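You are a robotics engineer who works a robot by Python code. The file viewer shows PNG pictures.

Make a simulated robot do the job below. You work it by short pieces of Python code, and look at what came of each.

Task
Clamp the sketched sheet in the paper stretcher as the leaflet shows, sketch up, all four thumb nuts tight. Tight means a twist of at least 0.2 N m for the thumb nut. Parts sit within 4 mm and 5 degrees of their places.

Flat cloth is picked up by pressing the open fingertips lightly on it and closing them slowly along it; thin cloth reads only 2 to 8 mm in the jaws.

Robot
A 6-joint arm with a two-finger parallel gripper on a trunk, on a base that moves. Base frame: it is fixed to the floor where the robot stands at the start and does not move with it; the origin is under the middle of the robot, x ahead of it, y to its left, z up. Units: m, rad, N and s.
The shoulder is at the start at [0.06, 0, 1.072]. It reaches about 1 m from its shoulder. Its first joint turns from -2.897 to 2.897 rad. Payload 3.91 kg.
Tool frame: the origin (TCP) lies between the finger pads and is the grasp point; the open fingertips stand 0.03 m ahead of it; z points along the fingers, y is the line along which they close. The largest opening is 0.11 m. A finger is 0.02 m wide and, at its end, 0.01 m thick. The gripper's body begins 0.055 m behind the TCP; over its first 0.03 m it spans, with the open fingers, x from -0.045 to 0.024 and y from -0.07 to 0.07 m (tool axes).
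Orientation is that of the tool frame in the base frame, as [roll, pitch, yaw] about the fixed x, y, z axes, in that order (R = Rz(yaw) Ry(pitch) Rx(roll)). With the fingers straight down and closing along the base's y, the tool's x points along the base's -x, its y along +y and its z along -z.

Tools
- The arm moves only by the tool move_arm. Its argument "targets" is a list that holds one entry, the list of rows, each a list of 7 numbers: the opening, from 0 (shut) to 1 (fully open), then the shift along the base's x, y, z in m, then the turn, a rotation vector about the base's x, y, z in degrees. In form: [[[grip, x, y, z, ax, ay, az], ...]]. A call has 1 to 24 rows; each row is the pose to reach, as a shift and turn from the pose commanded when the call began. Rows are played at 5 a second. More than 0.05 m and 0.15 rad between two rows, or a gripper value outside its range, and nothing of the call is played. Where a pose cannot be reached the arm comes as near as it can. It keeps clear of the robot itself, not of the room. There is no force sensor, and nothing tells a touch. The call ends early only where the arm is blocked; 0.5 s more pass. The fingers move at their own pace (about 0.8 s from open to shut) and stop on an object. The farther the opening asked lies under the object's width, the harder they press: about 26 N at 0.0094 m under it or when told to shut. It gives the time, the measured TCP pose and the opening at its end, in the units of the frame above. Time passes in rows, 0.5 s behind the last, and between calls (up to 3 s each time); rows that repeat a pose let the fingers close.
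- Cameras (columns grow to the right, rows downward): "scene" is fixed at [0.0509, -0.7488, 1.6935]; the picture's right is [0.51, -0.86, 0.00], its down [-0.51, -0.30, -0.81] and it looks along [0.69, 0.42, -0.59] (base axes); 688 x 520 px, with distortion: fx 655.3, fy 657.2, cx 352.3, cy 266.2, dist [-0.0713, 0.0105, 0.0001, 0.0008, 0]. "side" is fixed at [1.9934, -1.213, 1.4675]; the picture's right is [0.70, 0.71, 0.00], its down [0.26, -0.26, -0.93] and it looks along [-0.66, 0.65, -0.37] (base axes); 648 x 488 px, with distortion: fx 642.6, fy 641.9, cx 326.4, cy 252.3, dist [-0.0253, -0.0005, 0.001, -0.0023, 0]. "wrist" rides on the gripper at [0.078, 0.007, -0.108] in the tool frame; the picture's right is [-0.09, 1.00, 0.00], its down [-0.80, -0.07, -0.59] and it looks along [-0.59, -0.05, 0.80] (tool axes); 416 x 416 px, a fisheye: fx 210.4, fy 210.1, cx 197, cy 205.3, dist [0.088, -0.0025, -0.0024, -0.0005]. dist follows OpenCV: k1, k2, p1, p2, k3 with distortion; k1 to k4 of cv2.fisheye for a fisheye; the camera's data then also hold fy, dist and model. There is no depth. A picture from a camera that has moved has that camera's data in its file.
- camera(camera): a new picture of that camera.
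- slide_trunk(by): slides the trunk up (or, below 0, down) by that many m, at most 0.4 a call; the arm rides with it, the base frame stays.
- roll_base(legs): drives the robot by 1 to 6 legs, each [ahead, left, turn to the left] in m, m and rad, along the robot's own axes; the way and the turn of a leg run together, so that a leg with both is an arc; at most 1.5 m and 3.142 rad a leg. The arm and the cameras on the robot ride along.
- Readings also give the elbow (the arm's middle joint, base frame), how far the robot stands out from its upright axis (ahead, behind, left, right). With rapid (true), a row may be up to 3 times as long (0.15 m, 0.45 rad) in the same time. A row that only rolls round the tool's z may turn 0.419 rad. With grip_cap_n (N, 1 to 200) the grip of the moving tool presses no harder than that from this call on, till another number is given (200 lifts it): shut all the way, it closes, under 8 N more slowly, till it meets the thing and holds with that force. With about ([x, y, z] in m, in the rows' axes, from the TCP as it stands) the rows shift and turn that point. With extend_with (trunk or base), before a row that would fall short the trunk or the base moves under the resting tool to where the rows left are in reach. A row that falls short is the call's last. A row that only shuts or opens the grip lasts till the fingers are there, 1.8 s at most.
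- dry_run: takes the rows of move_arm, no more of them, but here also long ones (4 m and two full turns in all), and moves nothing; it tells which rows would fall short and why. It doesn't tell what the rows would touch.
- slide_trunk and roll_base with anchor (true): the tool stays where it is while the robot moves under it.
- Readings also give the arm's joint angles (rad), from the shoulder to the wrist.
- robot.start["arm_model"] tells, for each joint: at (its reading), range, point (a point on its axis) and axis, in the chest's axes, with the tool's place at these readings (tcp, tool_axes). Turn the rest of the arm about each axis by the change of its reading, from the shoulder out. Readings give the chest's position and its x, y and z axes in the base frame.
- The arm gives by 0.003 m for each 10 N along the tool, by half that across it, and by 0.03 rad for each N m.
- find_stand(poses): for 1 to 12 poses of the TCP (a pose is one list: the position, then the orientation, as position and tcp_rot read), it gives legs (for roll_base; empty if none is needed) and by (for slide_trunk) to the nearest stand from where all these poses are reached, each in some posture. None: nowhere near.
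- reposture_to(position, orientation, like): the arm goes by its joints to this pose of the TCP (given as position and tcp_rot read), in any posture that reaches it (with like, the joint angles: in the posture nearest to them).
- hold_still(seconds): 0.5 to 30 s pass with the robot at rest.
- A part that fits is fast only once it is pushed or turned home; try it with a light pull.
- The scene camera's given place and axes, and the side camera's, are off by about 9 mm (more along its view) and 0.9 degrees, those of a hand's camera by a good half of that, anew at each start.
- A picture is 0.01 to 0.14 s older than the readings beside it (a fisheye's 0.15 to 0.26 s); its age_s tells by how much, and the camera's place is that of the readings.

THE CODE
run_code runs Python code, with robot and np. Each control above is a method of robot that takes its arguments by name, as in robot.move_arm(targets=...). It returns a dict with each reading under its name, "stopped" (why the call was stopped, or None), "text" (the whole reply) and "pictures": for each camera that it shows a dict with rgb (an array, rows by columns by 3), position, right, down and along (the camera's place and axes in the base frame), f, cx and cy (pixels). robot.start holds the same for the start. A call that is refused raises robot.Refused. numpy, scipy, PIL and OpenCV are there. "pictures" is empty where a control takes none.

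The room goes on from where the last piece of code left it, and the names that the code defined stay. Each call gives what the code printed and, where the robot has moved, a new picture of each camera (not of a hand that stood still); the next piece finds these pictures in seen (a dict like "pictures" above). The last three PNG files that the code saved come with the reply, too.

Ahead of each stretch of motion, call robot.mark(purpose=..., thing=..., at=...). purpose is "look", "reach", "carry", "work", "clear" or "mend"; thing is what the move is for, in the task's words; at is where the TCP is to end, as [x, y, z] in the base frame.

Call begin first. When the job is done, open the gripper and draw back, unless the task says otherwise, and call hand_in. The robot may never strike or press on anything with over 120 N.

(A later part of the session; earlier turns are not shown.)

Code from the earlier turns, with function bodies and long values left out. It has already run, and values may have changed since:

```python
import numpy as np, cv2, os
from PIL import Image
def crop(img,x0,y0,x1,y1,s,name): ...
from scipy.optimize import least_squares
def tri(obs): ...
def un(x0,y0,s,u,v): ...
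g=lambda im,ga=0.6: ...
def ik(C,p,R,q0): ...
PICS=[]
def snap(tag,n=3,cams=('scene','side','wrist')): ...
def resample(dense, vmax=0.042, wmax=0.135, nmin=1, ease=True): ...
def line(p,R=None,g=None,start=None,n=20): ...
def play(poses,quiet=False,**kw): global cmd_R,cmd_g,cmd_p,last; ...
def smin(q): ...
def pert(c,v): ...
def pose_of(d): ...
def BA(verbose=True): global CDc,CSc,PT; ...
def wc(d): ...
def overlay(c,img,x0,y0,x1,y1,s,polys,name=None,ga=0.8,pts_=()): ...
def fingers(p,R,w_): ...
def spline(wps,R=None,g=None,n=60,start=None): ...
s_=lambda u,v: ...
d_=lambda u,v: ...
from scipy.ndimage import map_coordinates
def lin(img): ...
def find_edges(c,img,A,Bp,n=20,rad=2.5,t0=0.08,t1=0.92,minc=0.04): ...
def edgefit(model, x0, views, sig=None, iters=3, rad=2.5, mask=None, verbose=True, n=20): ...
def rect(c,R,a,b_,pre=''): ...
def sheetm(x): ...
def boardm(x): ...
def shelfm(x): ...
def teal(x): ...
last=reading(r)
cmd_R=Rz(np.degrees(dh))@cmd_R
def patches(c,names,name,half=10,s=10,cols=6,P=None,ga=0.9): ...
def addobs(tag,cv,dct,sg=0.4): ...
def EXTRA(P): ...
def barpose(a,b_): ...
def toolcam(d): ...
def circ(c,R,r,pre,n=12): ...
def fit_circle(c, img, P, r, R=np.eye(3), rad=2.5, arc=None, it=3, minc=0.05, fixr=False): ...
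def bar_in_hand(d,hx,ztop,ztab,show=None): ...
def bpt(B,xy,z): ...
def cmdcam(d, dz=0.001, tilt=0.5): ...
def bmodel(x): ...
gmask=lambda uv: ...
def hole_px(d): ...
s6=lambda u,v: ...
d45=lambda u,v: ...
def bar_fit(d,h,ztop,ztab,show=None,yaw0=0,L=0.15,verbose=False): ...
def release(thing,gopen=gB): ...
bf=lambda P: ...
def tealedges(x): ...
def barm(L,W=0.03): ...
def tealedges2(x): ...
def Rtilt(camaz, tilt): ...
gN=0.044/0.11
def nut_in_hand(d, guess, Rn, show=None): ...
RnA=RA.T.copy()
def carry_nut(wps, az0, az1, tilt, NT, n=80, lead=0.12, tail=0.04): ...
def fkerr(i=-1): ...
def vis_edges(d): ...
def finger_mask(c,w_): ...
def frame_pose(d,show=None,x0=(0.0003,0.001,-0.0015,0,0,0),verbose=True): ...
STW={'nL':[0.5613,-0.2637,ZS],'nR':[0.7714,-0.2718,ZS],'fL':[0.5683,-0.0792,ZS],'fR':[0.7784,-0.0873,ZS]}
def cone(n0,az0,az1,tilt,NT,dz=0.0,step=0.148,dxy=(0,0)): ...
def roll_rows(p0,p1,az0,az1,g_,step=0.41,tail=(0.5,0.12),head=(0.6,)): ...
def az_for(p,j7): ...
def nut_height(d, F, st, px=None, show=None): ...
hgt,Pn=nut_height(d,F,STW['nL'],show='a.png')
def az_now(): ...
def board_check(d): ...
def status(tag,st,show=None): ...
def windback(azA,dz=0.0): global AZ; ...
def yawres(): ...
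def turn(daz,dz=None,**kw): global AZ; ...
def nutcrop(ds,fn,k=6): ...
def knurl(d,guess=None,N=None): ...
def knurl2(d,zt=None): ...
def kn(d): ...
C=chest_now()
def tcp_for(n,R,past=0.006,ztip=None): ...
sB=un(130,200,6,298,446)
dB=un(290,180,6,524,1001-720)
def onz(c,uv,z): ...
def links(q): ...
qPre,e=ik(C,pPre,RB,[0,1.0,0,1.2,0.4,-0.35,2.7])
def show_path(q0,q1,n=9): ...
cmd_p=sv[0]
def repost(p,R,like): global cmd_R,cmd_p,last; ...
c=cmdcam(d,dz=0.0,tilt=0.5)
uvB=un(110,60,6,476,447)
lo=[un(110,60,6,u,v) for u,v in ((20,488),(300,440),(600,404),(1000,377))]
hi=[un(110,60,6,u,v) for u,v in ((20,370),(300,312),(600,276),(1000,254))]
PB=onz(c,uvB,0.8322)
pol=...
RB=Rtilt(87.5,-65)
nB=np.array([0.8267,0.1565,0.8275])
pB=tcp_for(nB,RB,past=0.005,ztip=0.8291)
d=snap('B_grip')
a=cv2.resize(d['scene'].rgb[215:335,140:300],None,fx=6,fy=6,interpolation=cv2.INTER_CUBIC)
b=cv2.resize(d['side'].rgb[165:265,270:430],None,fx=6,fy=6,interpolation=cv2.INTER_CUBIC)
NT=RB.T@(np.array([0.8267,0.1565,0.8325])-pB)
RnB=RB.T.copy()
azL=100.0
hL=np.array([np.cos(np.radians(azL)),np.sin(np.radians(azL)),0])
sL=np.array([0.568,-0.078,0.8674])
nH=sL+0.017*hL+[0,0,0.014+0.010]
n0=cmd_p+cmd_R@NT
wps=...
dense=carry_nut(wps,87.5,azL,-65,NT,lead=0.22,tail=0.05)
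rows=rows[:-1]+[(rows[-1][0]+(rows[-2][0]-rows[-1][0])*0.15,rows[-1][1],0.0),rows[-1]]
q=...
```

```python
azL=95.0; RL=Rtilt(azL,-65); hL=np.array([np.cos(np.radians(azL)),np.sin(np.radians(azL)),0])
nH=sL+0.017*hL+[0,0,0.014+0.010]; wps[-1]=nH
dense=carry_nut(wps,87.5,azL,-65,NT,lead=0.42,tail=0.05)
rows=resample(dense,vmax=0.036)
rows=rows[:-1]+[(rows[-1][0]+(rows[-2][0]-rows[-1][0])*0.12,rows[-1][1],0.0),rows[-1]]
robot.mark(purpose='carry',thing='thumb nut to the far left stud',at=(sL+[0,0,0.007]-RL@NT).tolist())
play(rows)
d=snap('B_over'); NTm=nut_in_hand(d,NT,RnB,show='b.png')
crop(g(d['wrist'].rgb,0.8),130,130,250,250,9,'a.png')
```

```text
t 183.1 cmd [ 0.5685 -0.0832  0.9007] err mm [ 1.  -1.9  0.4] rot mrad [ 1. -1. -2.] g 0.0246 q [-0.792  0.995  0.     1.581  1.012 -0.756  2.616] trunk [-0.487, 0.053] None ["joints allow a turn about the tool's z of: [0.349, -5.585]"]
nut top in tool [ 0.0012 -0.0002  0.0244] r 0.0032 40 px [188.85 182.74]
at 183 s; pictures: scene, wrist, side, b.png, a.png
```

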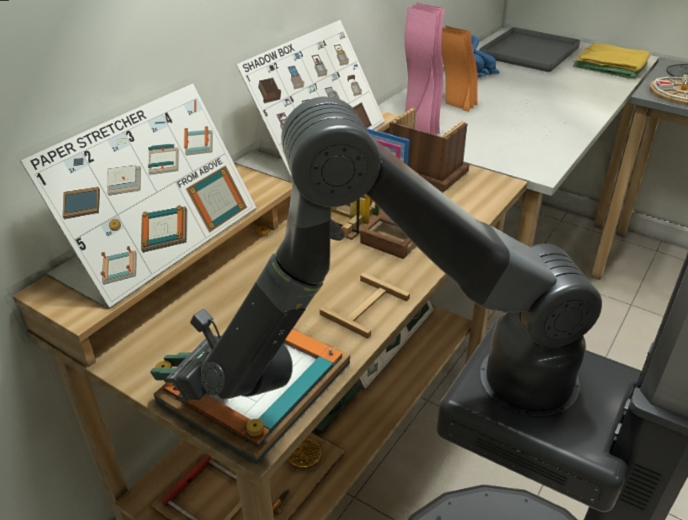

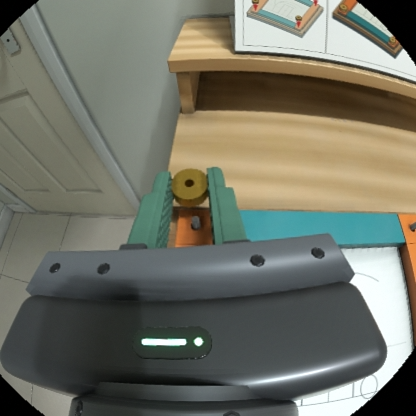

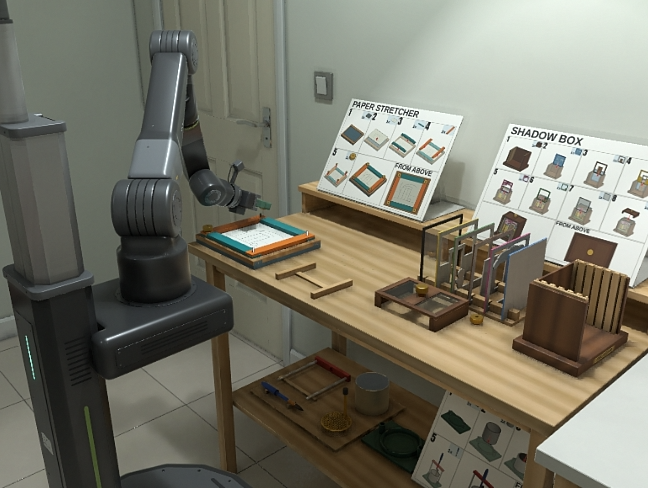

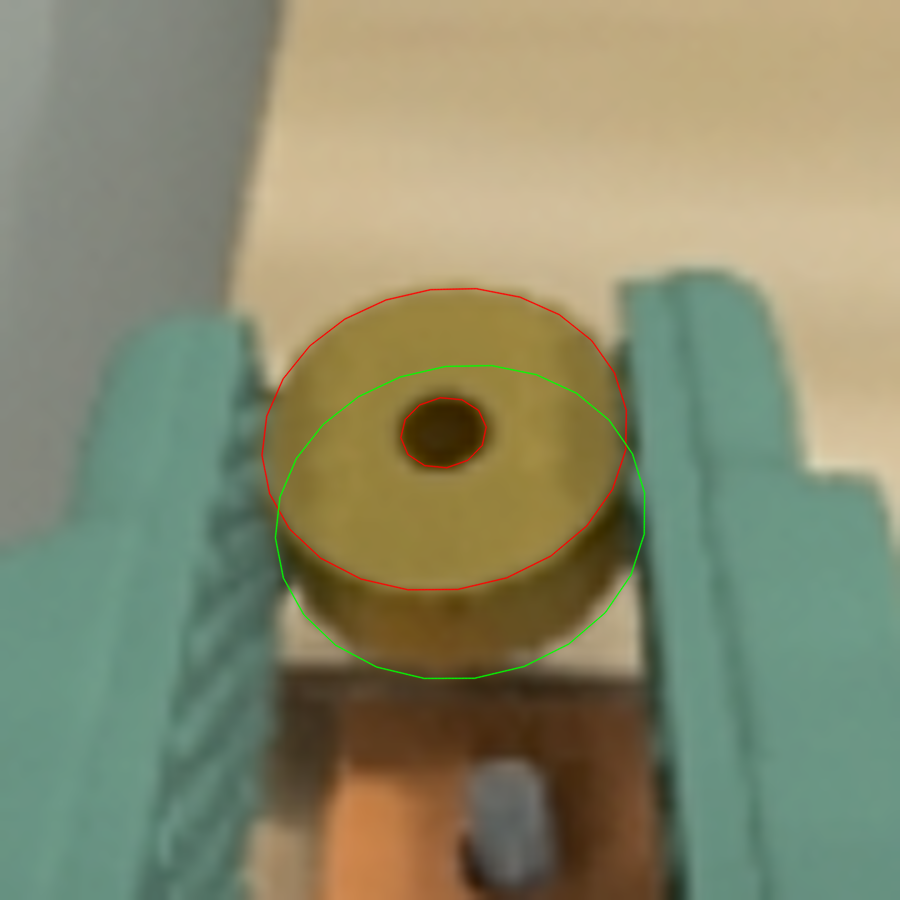

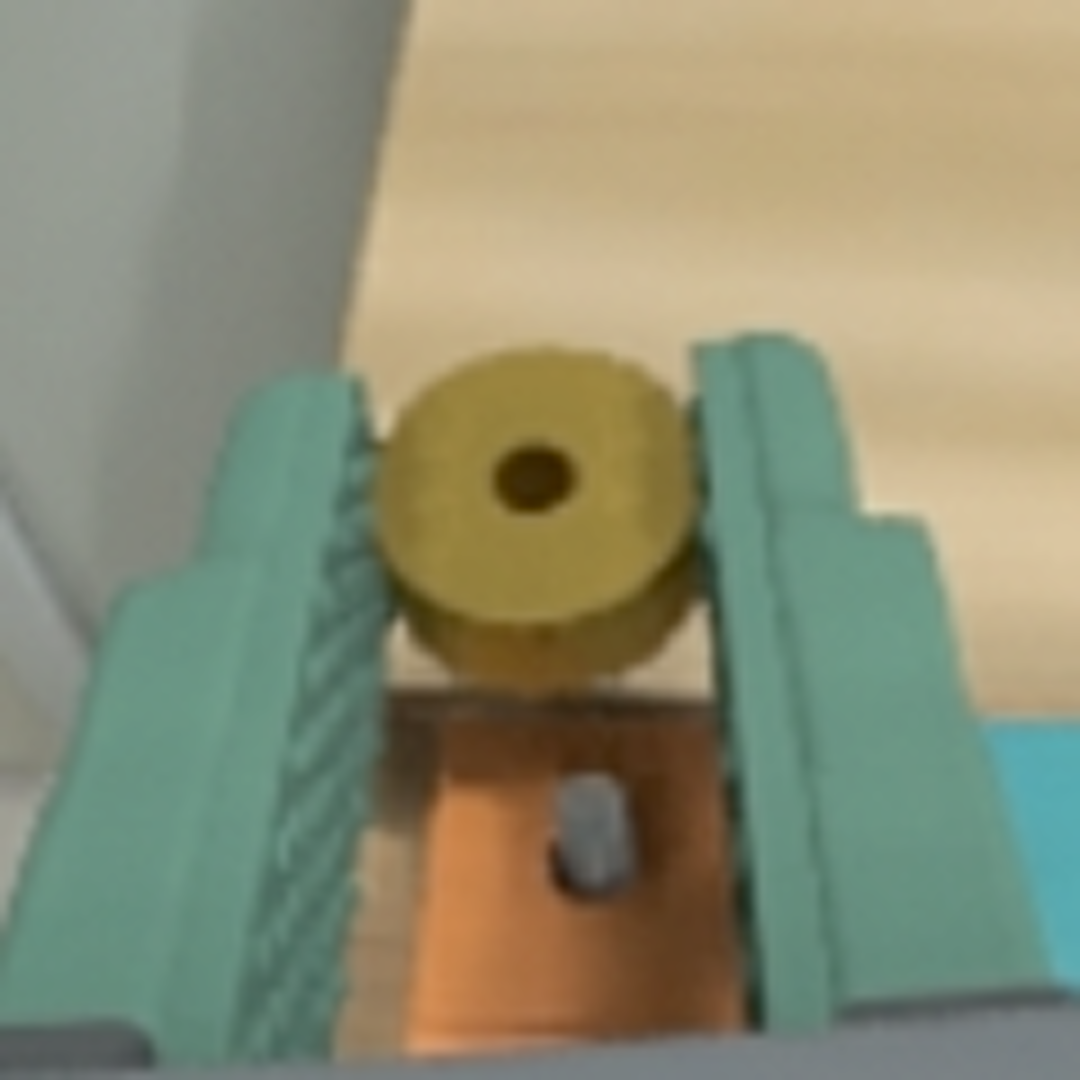

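```python
c=cmdcam(d,dz=0.0,tilt=0.5)
def stud_pol(P,col=(255,0,0),L=0.0113):
    return [(v,col) for v in circ(P,np.eye(3),0.003,'h',24).values()]+[(v,(0,255,0)) for v in circ(P-[0,0,L],np.eye(3),0.003,'h',24).values()]
S=onz(c,un(130,130,9,590,800),0.8674); print(S)
overlay(c,c.rgb,180,205,212,237,30,stud_pol(S),'a.png',ga=0.8)
try:
    F=frame_pose(d,show='b.png'); print(F(np.r_[STW['fL'][:2],0.8684]),F(np.r_[STW['fR'][:2],0.8684]))
except Exception as e: print(e)
print('nut top',(cmd_p+cmd_R@NTm).round(4))
crop(g(d['scene'].rgb,0.7),145,345,205,405,15,'c.png')
```

```text
[ 0.56944747 -0.07738192  0.8674    ]
frame shift mm [ 3.2  1.7 -2. ] mrad [-0.2 -0.9  2.3] n 52 med px 0.14
[ 0.57149827 -0.07760042  0.86632985] [ 0.78161608 -0.08522224  0.86651698]
nut top [ 0.5663 -0.0606  0.8914]
at 183 s; pictures: a.png, b.png, c.png
```

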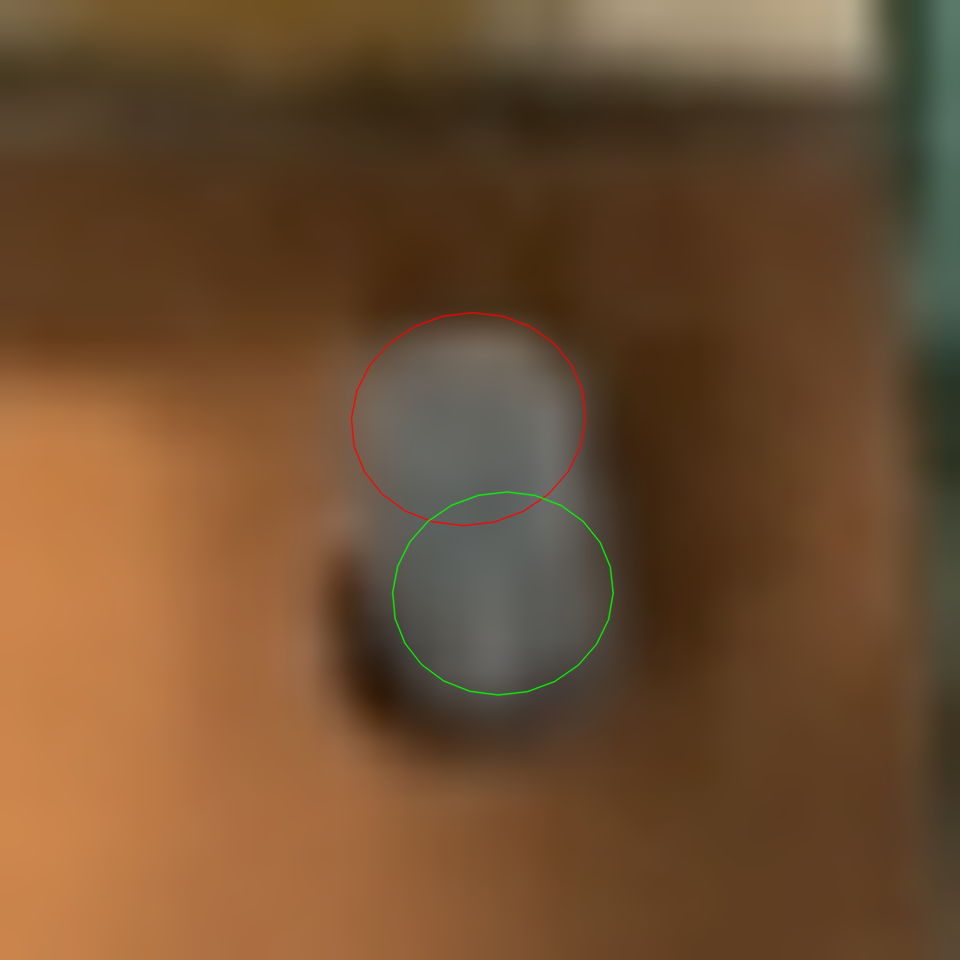

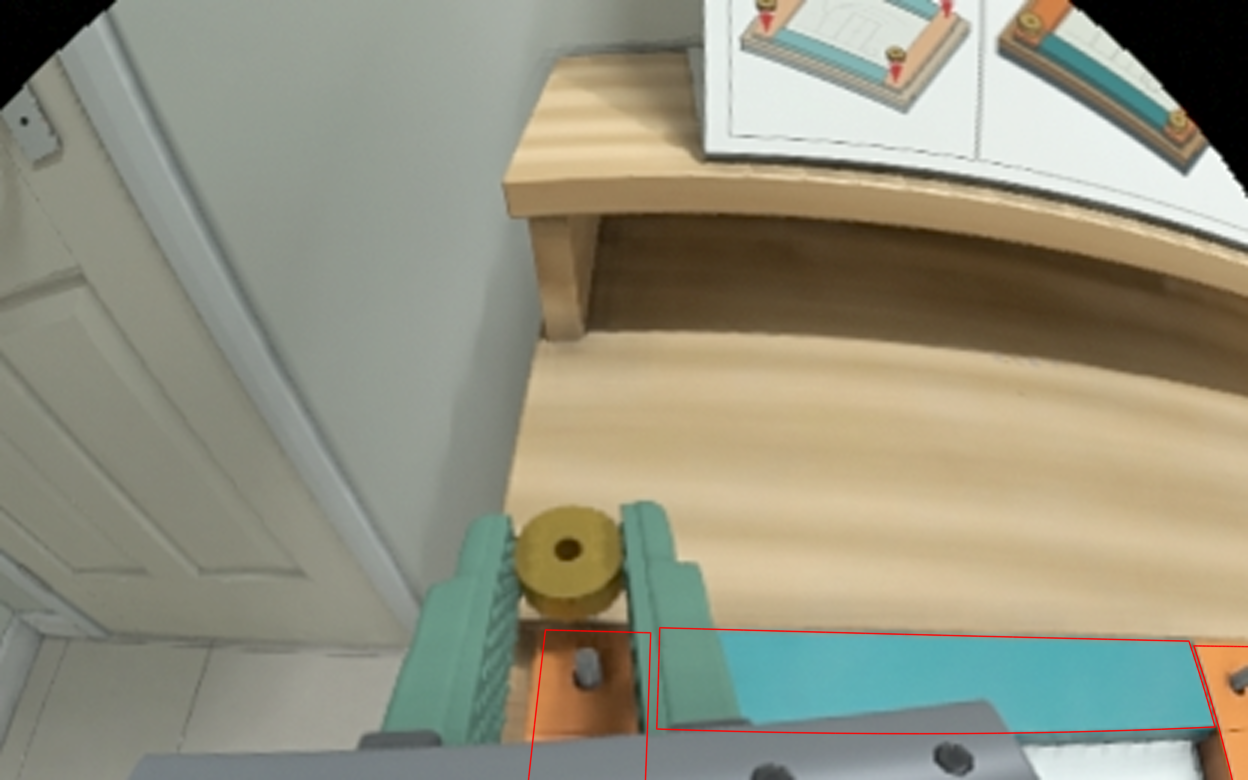

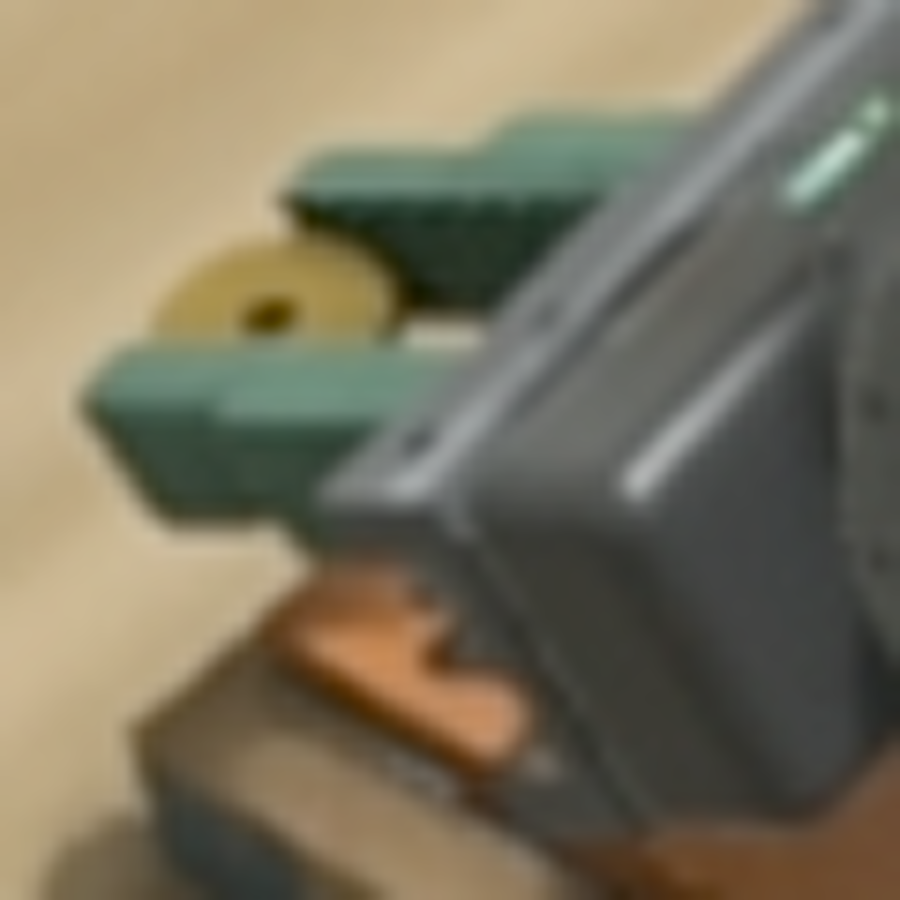

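```python
uvS=un(145,345,15,263,316)
for z in (0.8904,0.8914,0.8924,0.8934):
    P=onz(CSc,uvS,z); Pw=onz(c,c.proj(cmd_p+cmd_R@NTm)[0],z-0.001)
    print(z,'scene: nut-stud',((P[:2]-STW['fL'][:2]-[0.0003,-0.0002])*1e3).round(1),'wrist',((Pw[:2]-S[:2])*1e3).round(1))
# the stud in an earlier free scene picture
dd=[x for x in PICS if x['tag']=='B_grip'][0]
Pst=np.r_[STW['fL'][:2],0.8684]; u=CSc.proj(Pst)[0]; print(u)
overlay(CSc,dd['scene'].rgb,int(u[0])-12,int(u[1])-10,int(u[0])+12,int(u[1])+14,36,stud_pol(Pst),'a.png',ga=0.8)
```

```text
0.8904 scene: nut-stud [-0.3 19.4] wrist [-3.5 18.1]
0.8914 scene: nut-stud [-1.  18.5] wrist [-3.3 17.4]
0.8924 scene: nut-stud [-1.6 17.7] wrist [-3.2 16.7]
0.8934 scene: nut-stud [-2.2 16.8] wrist [-3. 16.]
[172.35988256 378.87184982]
at 183 s; pictures: a.png
```

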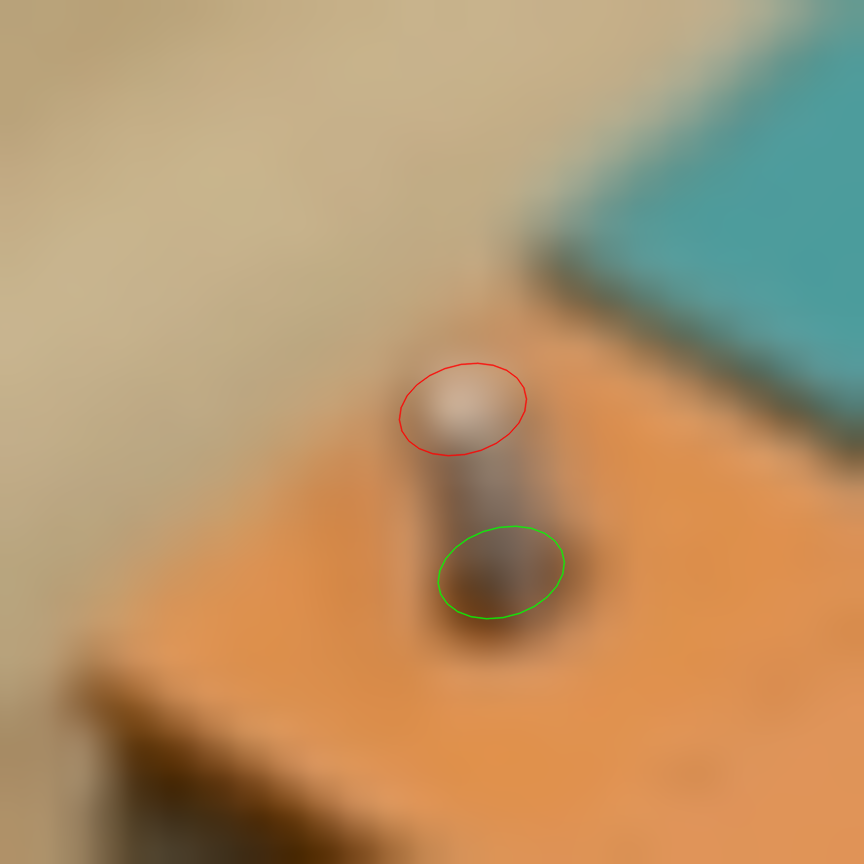

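```python
def nut_pol(P,col=(255,0,0)):
    return [(v,col) for v in circ(P,np.eye(3),0.003,'h',24).values()]+[(v,col) for v in circ(P,np.eye(3),0.0135,'h',32).values()]+[(v,(0,255,0)) for v in circ(P-[0,0,0.011],np.eye(3),0.0135,'h',32).values()]
def finger_pol(p,R,w,col=(0,0,255)):
    out=[]
    for s in (-1,1):
        for y in (s*w/2,s*(w/2+0.01)):
            out.append((np.array([p+R@[x,y,z] for x,z in ((0.01,0.003),(0.01,0.03),(-0.01,0.03),(-0.01,0.003))]),col))
    return out
off=np.r_[STW['fL'][:2]+[0.0002,0.0002],0.8684]-S; print(off)
Pn=cmd_p+cmd_R@NTm+off
d5=snap('B_over2',n=6,cams=('scene','side'))
overlay(CSc,d5['scene'].rgb,146,350,186,385,26,nut_pol(Pn)+finger_pol(cmd_p+off,cmd_R,0.026),'a.png',ga=0.7)
u=CDc.proj(Pn)[0].astype(int)
overlay(CDc,d5['side'].rgb,u[0]-22,u[1]-14,u[0]+14,u[1]+18,28,nut_pol(Pn)+finger_pol(cmd_p+off,cmd_R,0.026)+stud_pol(S+off),'b.png',ga=0.7)
```

```text
Traceback (most recent call last):
  File "code105", line 10, in <module>
    off=np.r_[STW['fL'][:2]+[0.0002,0.0002],0.8684]-S; print(off)
        ~~~~~~~~~~~~~~~~~~~~~~~~~~~~~~~~~~~~~~~~~~~^~
ValueError: operands could not be broadcast together with shapes (5,) (3,)
at 183 s; pictures: none, as the robot has not moved
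```

```python
for k in STW: STW[k]=np.array(STW[k],float)
off=np.r_[STW['fL'][:2]+np.array([0.0002,0.0002]),0.8684]-S; print(off)
Pn=cmd_p+cmd_R@NTm+off
d5=snap('B_over2',n=6,cams=('scene','side'))
overlay(CSc,d5['scene'].rgb,146,350,186,385,26,nut_pol(Pn)+finger_pol(cmd_p+off,cmd_R,0.026),'a.png',ga=0.7)
u=CDc.proj(Pn)[0].astype(int)
overlay(CDc,d5['side'].rgb,u[0]-22,u[1]-14,u[0]+14,u[1]+18,28,nut_pol(Pn)+finger_pol(cmd_p+off,cmd_R,0.026)+stud_pol(S+off),'b.png',ga=0.7)
```

```text
[-0.00094747 -0.00161808  0.001     ]
at 183 s; pictures: a.png, b.png
```

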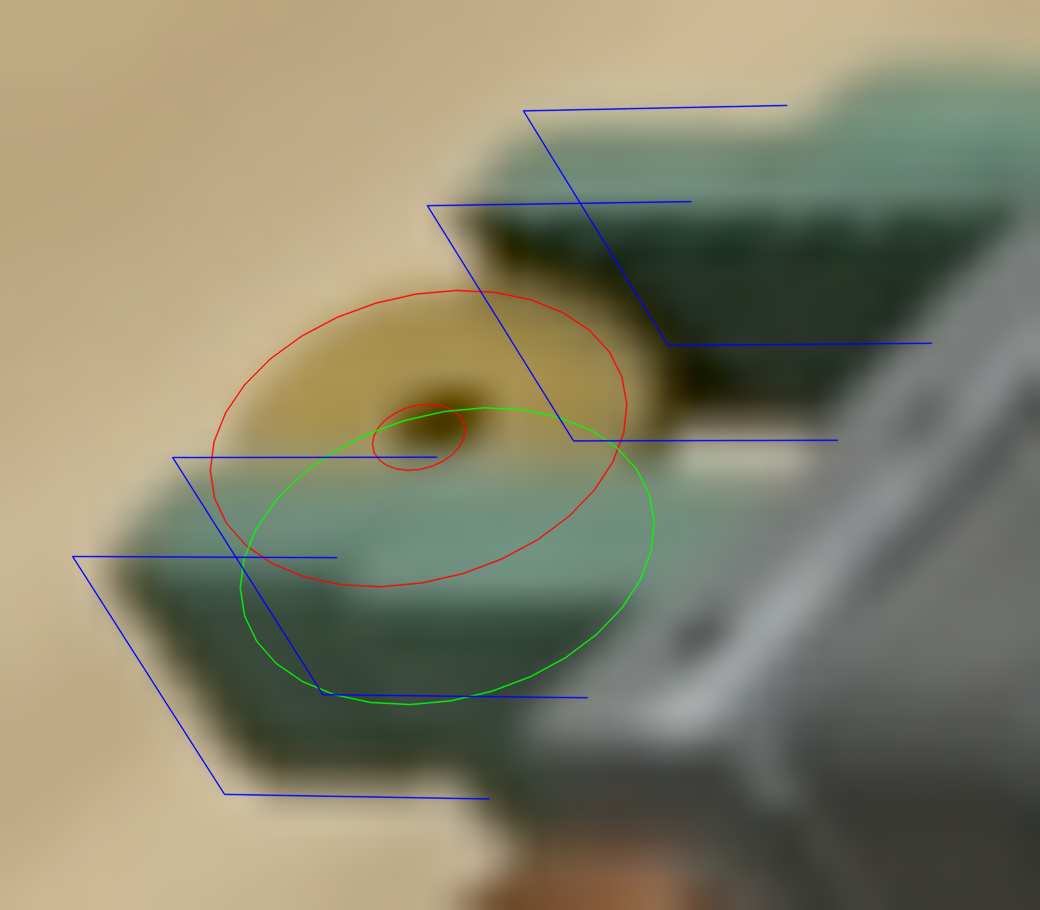

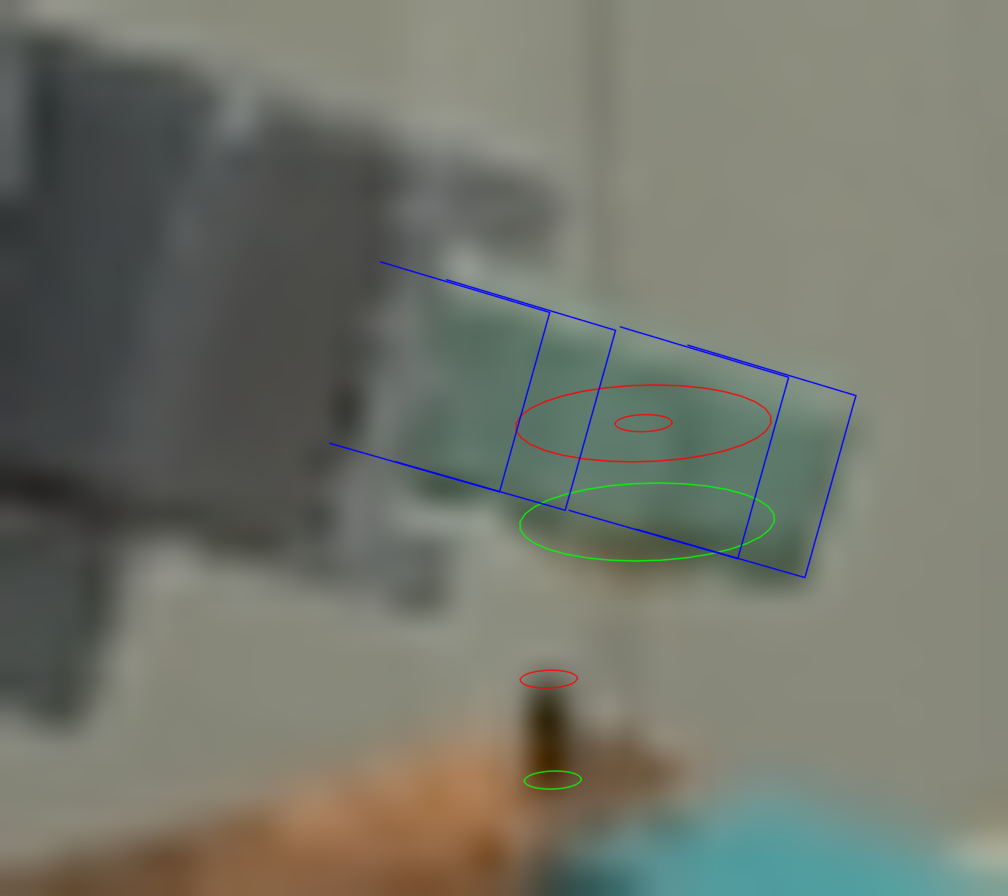

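```python
def ray_at_height(d,NT0,Rn,dz):
    c_=toolcam(d); D=NT0-c_.pos; return NT0+D*dz/(D@Rn[:,2])
NT=ray_at_height(d,NTm,RnB,0.002); print(NT,cmd_p+cmd_R@NT)
dOver=d; pOver=cmd_p.copy()
p1=cmd_p+[0.0028,-0.0154,0]
def at(dz,dx=0,dy=0): return (p1+[dx,dy,dz],RL,0.0)
rows=[(cmd_p+[0.0014,-0.0077,-0.002],RL,0.0),at(-0.0055,0,0.0005),at(-0.008),at(-0.0098),at(-0.0115),at(-0.0125),at(-0.0126)]
play(rows)
d=snap('B_on'); NT2=nut_in_hand(d,NTm,RnB)
F=frame_pose(d); 
crop(g(d['wrist'].rgb,0.8),130,130,250,250,9,'a.png')
Pn=cmd_p+cmd_R@NT+off
overlay(CSc,d['scene'].rgb,152,356,192,391,26,nut_pol(Pn)+finger_pol(cmd_p+off,cmd_R,0.026),'b.png',ga=0.7)
u=CDc.proj(Pn)[0].astype(int)
overlay(CDc,d['side'].rgb,u[0]-22,u[1]-14,u[0]+14,u[1]+18,28,nut_pol(Pn)+finger_pol(cmd_p+off,cmd_R,0.026)+stud_pol(S+off),'c.png',ga=0.7)
```

```text
[ 0.0023731  -0.00001338  0.02231164] [ 0.56658914 -0.06202729  0.8934    ]
t 184.9 cmd [ 0.5713 -0.0986  0.8881] err mm [-1.1 -1.1  2.2] rot mrad [-4. -3. -1.] g 0.0246 q [-0.815  1.014  0.     1.613  0.993 -0.787  2.667] trunk [-0.487, 0.053] None ["joints allow a turn about the tool's z of: [0.349, -5.585]"]
nut top in tool [ 0.0012 -0.0002  0.0244] r 0.0032 40 px [188.84 182.74]
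frame shift mm [ 3.1  1.8 -3.8] mrad [-0.4 -0.8  2.8] n 70 med px 0.09
at 185 s; pictures: scene, wrist, side, a.png, b.png, c.png
```

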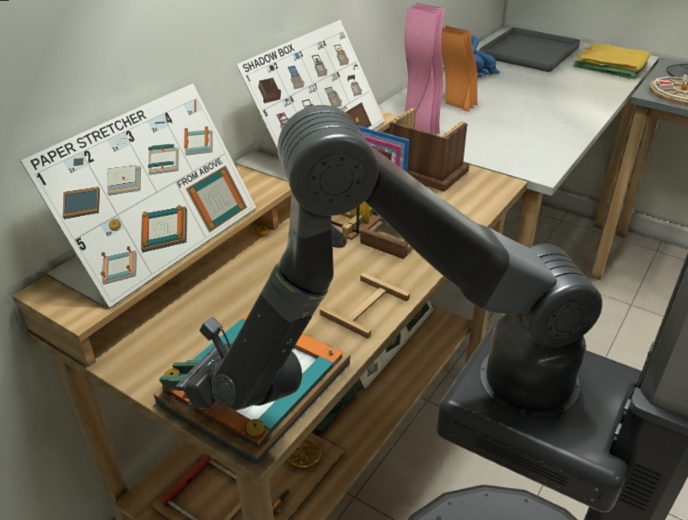

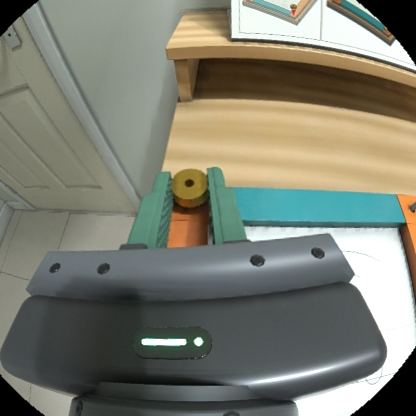

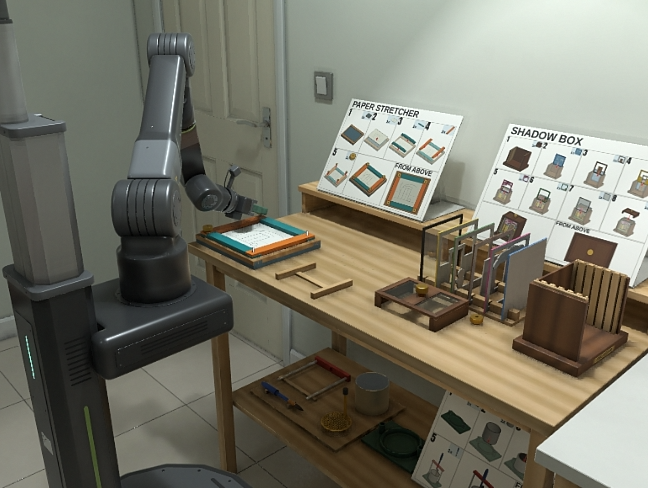

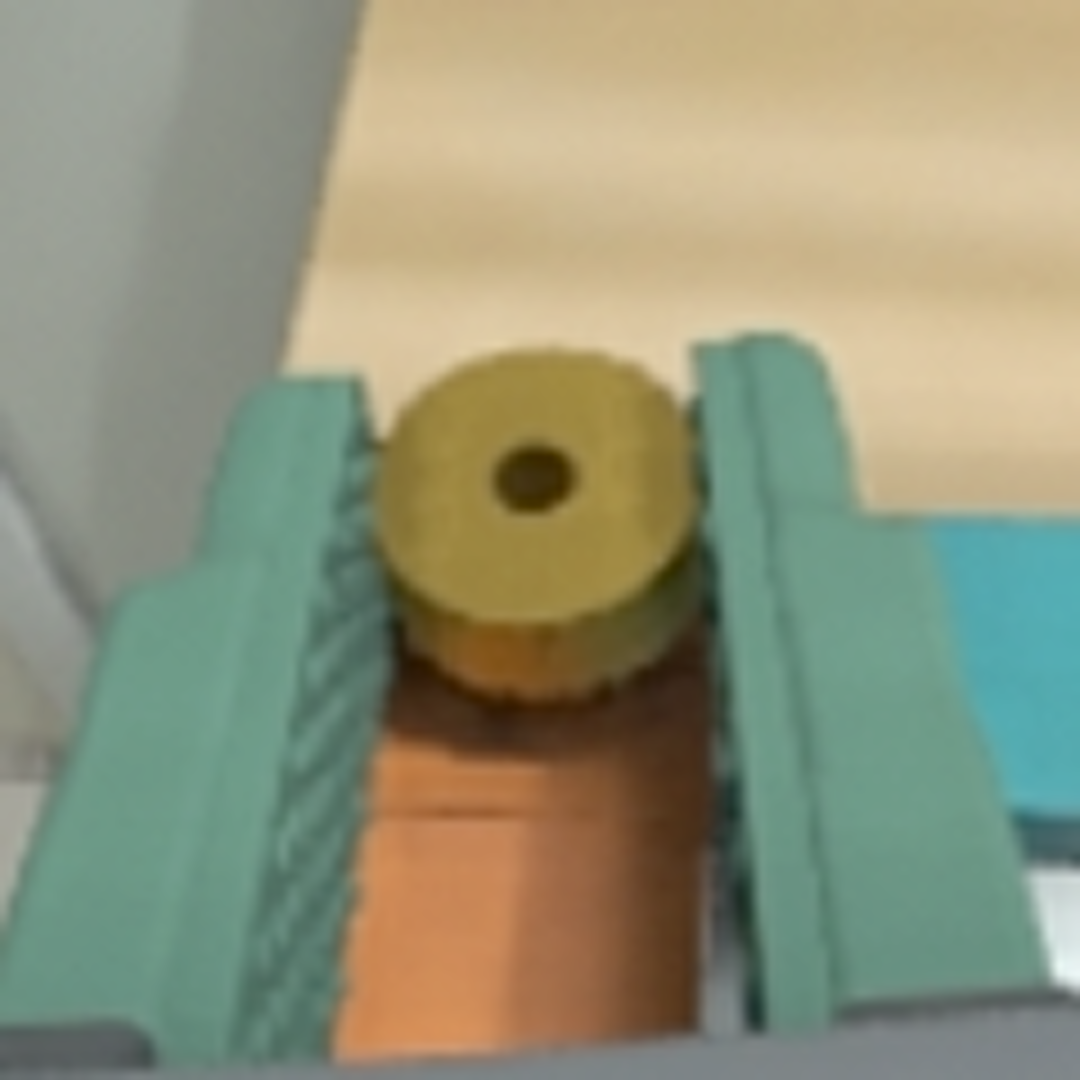

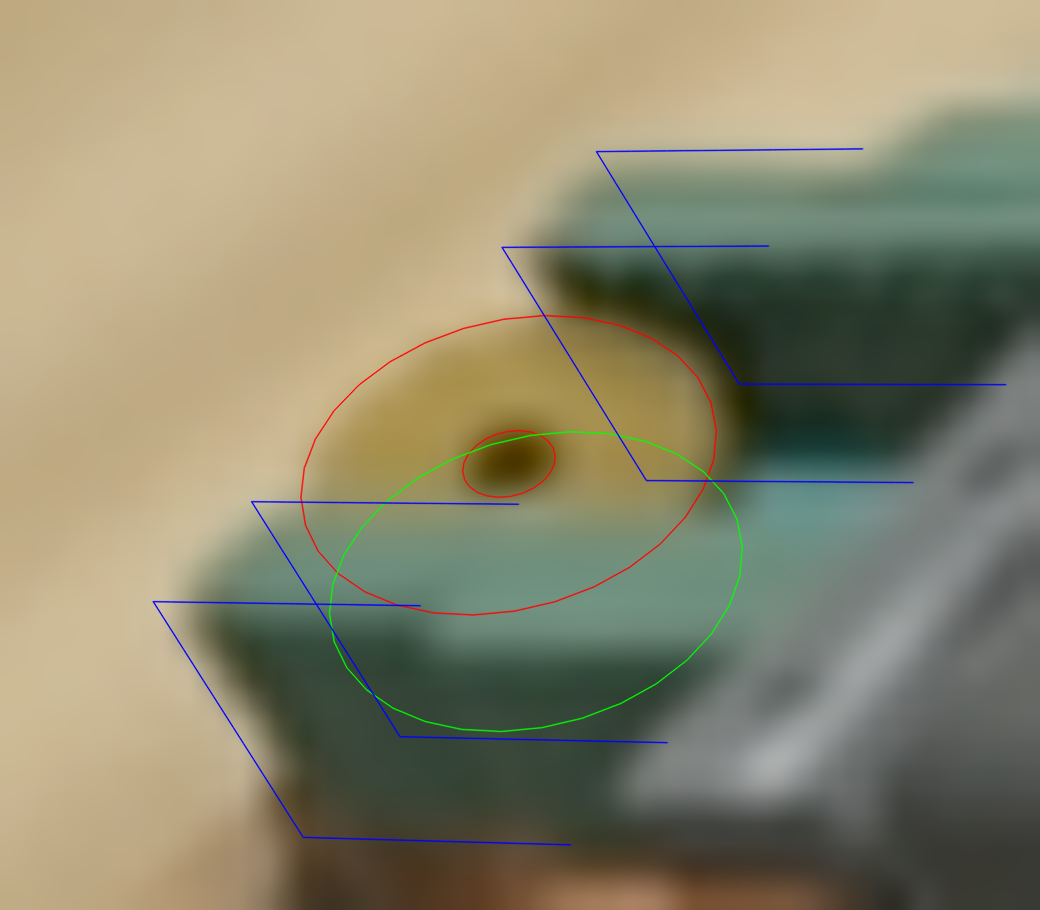

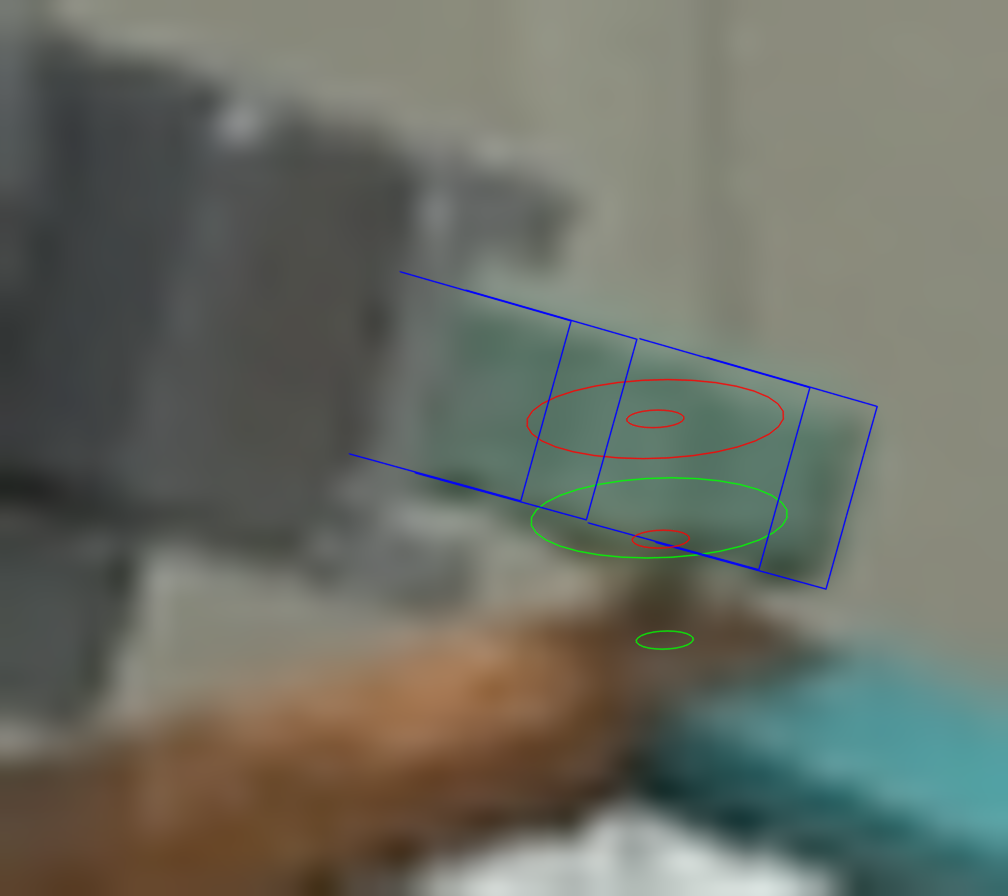

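```python
dOn=d; d6=snap('B_on2',n=6,cams=('scene','side'))
def track(imA,imB,poly,guess):
    M=np.zeros(imA.shape[:2],np.uint8); cv2.fillPoly(M,[np.array(poly).round().astype(np.int32)],1); ys,xs=np.nonzero(M)
    A=imA.astype(float)[ys,xs]; B=imB.astype(float)
    def f(v):
        s=np.stack([map_coordinates(B[...,k],[ys+v[1],xs+v[0]],order=3) for k in range(3)],1)
        return (s*v[2]+v[3]-A).ravel()
    r=least_squares(f,[guess[0],guess[1],1,0],loss='soft_l1',f_scale=4); return r.x[:2],np.median(np.abs(r.fun))
def hull(c,p,R,pts): return cv2.convexHull(c.proj(np.array([p+R@np.array(v) for v in pts])).astype(np.float32))[:,0]
box=lambda x0,x1,y0,y1,z0,z1:[(x,y,z) for x in (x0,x1) for y in (y0,y1) for z in (z0,z1)]
res=[]
for nm,cc,k,pts in (('scene fingers',CSc,'scene',box(0.003,0.011,-0.022,0.022,-0.02,0.024)),('scene body',CSc,'scene',box(-0.015,0.024,-0.05,0.04,-0.10,-0.055)),('side fingers',CDc,'side',box(-0.004,0.014,-0.022,0.022,-0.02,0.035)),('side body',CDc,'side',box(-0.02,0.026,-0.05,0.055,-0.11,-0.05))):
    ctr=np.mean(pts,0); PA=pOver+off+RL@ctr; PB_=cmd_p+off+RL@ctr; gs=cc.proj(PB_)[0]-cc.proj(PA)[0]
    v,e=track(d5[k].rgb,d6[k].rgb,hull(cc,pOver+off,RL,pts),gs); print(nm,'extra px',(v-gs).round(2),'res %.1f'%e)
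    J=np.stack([(cc.proj(PB_+dd_*1e-3)[0]-cc.proj(PB_)[0]) for dd_ in np.eye(3)],1); res.append((J,v-gs))
for idx in ((0,2),(1,3)):
    print(np.linalg.lstsq(np.vstack([res[i][0] for i in idx]),np.hstack([res[i][1] for i in idx]),rcond=None)[:2])
board_check(d6)
```

```text
scene fingers extra px [-0.19 -0.12] res 3.3
scene body extra px [ 0.01 -0.33] res 2.7
side fingers extra px [-0.22 -0.28] res 1.7
side body extra px [-0.07 -0.42] res 2.3
(array([-0.53620473, -0.27011596,  0.87187859]), array([0.00091107]))
(array([-0.11337453, -0.27280575,  1.10126763]), array([0.00776428]))
board [ 0.6715 -0.1753] -1.96
at 185 s; pictures: none, as the robot has not moved
```

```python
def handshift(dA,pA,dB,pB_,R,verbose=True):
    res=[]
    for nm,cc,k,pts in (('scene fingers',CSc,'scene',box(0.003,0.011,-0.022,0.022,-0.02,0.024)),('scene body',CSc,'scene',box(-0.015,0.024,-0.05,0.04,-0.10,-0.055)),('side fingers',CDc,'side',box(-0.004,0.014,-0.022,0.022,-0.02,0.035)),('side body',CDc,'side',box(-0.02,0.026,-0.05,0.055,-0.11,-0.05))):
        ctr=np.mean(pts,0); PA=pA+off+R@ctr; PB_=pB_+off+R@ctr; gs=cc.proj(PB_)[0]-cc.proj(PA)[0]
        v,e=track(dA[k].rgb,dB[k].rgb,hull(cc,pA+off,R,pts),gs)
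        J=np.stack([(cc.proj(PB_+dd_*1e-3)[0]-cc.proj(PB_)[0]) for dd_ in np.eye(3)],1); res.append((J,v-gs))
    out=[np.linalg.lstsq(np.vstack([res[i][0] for i in idx]),np.hstack([res[i][1] for i in idx]),rcond=None)[0] for idx in ((0,2),(1,3))]
    if verbose: print('hand off its command, mm: fingers',out[0].round(2),'body',out[1].round(2))
    return np.mean(out,0)
robot.mark(purpose='work',thing='thumb nut onto the far left stud',at=(p1+[0,0,-0.018]).tolist())
rows=[at(-0.0127,0.0011*np.cos(a),0.0011*np.sin(a)) for a in np.radians([45,100,160,220,280,340,400])]+[at(-0.013,0.0003,0.0003),at(-0.0142,0.0002,0.0002),at(-0.0146,0.0002,0.0002)]
play(rows)
d=snap('B_on3',n=5); nut_in_hand(d,NTm,RnB); F=frame_pose(d); handshift(d5,pOver,d,cmd_p,RL)
```

```text
t 187.0 cmd [ 0.5715 -0.0984  0.8861] err mm [-1.2 -1.3  3.7] rot mrad [-2. -1. -1.] g 0.0246 q [-0.815  1.016  0.     1.614  0.99  -0.789  2.674] trunk [-0.487, 0.053] None ["joints allow a turn about the tool's z of: [0.349, -5.585]"]
nut top in tool [ 0.0012 -0.0002  0.0244] r 0.0032 40 px [188.83 182.72]
frame shift mm [ 0.3  1.8 -3.1] mrad [-0.   0.5 -0.9] n 69 med px 0.11
hand off its command, mm: fingers [-0.59 -0.46  2.22] body [-0.16 -0.46  2.43]
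at 187 s; pictures: scene, wrist, side
```

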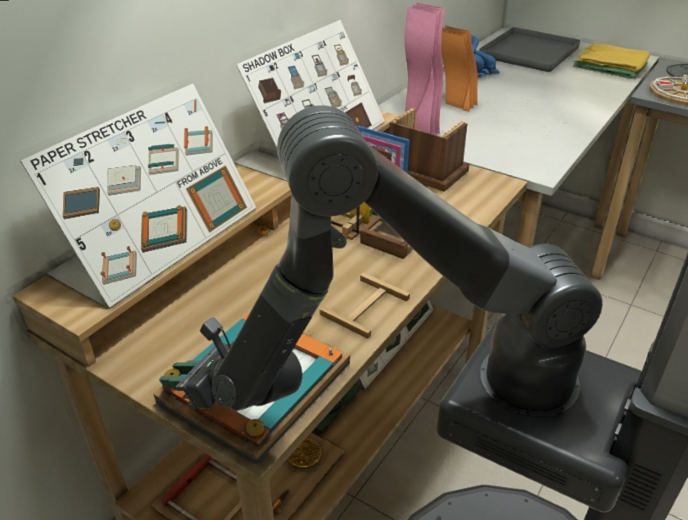

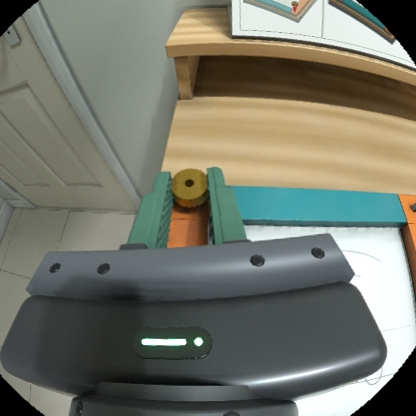

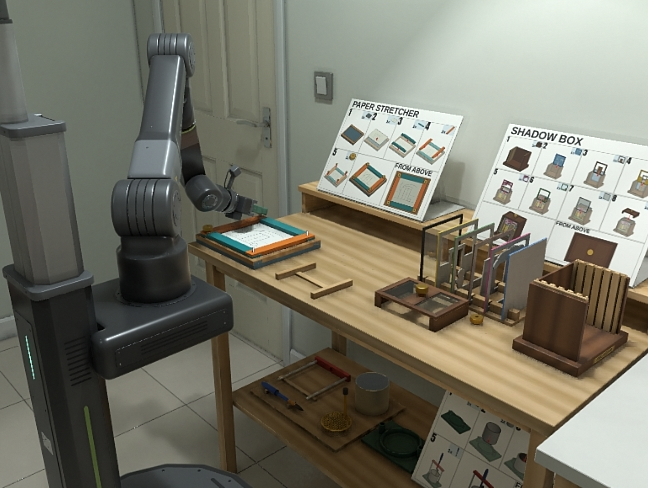

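```python
for x in PICS:
    if x['tag'] in ('nutA_grip','nutA_over','nutA_on','nutA_t1','nutA_t2','nutA_back','A_g'):
        p,R=x['cmd']; 
        if x['tag']=='nutA_grip': RnA=R.T; 
        try:
            nt=nut_in_hand(x,np.array([0.0,0,0.0175]),RnA)
        except Exception as e: nt=np.zeros(3)
        print(x['tag'],'t',x['rd']['t'],'az %.0f'%np.degrees(np.arctan2(R[1,0],R[0,0])),'nut top',(p+R@nt).round(4),'err',((x['rd']['p']-p)*1e3).round(1),x['rd']['g'])
        if x['tag']!='nutA_grip':
            Fx=frame_pose(x); print('   stud',Fx(np.r_[STW['nL'][:2],0.8684]).round(4))
Pn=cmd_p+cmd_R@NT+off+[-0.0004,-0.0005,0.0023]
u=CDc.proj(Pn)[0].astype(int)
d7=snap('B_on4',n=10,cams=('side',))
o1=overlay(CDc,d7['side'].rgb,u[0]-12,u[1]-8,u[0]+12,u[1]+14,25,[],ga=0.7)
o2=overlay(CDc,d7['side'].rgb,u[0]-12,u[1]-8,u[0]+12,u[1]+14,25,nut_pol(Pn)+stud_pol(S+off),ga=0.7)
o3=overlay(CDc,d5['side'].rgb,u[0]-12,u[1]-8,u[0]+12,u[1]+14,25,[],ga=0.7)
o4=overlay(CDc,d5['side'].rgb,u[0]-12,u[1]-8,u[0]+12,u[1]+14,25,nut_pol(pOver+RL@NT+off)+stud_pol(S+off),ga=0.7)
Image.fromarray(np.vstack([np.hstack([o1,o2]),np.hstack([o3,o4])])).save('a.png')
```

```text
nut top in tool [-0.0007 -0.0001  0.0176] r 0.0032 40 px [189.08 189.97]
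nutA_grip t 93.4 az -92 nut top [0.9223 0.0464 0.8326] err [ 0.8 -0.1  1.3] 0.0251
nut top in tool [-0.0006 -0.0001  0.0176] r 0.0031 40 px [189.08 189.95]
nutA_over t 99.3 az 88 nut top [ 0.5607 -0.2631  0.904 ] err [-0.9 -2.5 -0.2] 0.0251
frame shift mm [ 0.3  1.  -1.5] mrad [ 1.2  2.3 -1.7] n 149 med px 0.13
   stud [ 0.5612 -0.2626  0.8668]
nut top in tool [-0.0006 -0.0001  0.0176] r 0.0031 40 px [189.05 189.93]
nutA_on t 100.4 az 88 nut top [ 0.5613 -0.2632  0.8795] err [ 1.1 -2.   3.5] 0.0251
frame shift mm [-0.4  1.4 -4.6] mrad [0.7 1.8 1.6] n 125 med px 0.14
   stud [ 0.5608 -0.2622  0.8637]
nut top in tool [-0.0005 -0.0002  0.0176] r 0.0031 40 px [188.99 189.85]
nutA_t1 t 105.2 az -92 nut top [ 0.5614 -0.2612  0.8798] err [-0.4 -1.5 -0.2] 0.0251
frame shift mm [-7.6  4.2 -2.8] mrad [  0.2  -1.6 -80.3] n 108 med px 0.12
   stud [ 0.5613 -0.2609  0.8657]
nut top in tool [-0.0005 -0.0001  0.0176] r 0.0031 40 px [189.05 189.79]
nutA_t2 t 108.4 az 160 nut top [ 0.5619 -0.2626  0.879 ] err [ 0.3 -2.3  1.7] 0.0251
frame shift mm [ 1.3  2.2 -1.7] mrad [  5.   -0.  -16.7] n 154 med px 0.13
   stud [ 0.5618 -0.2623  0.8665]
nut top in tool [-0.0039 -0.0003  0.0182] r 0.0059 24 px [189.27 193.46]
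nutA_back t 113.1 az 123 nut top [ 0.563  -0.2658  0.8798] err [ 0.6 -1.6  2.5] 0.0405
frame shift mm [-0.4  0.1 -0.4] mrad [10.9  1.9  4.5] n 135 med px 0.12
   stud [ 0.5609 -0.262   0.8672]
nut top in tool [-0.0002  0.0003  0.0175] r 0.0037 26 px [189.53 189.43]
A_g t 115.1 az 123 nut top [ 0.5614 -0.2622  0.8741] err [ 0.3 -0.9  0.5] 0.026
frame shift mm [-0.7  1.1 -1.2] mrad [ 0.7 -3.1 -0.9] n 123 med px 0.09
   stud [ 0.561  -0.2625  0.8673]
at 187 s; pictures: a.png
```

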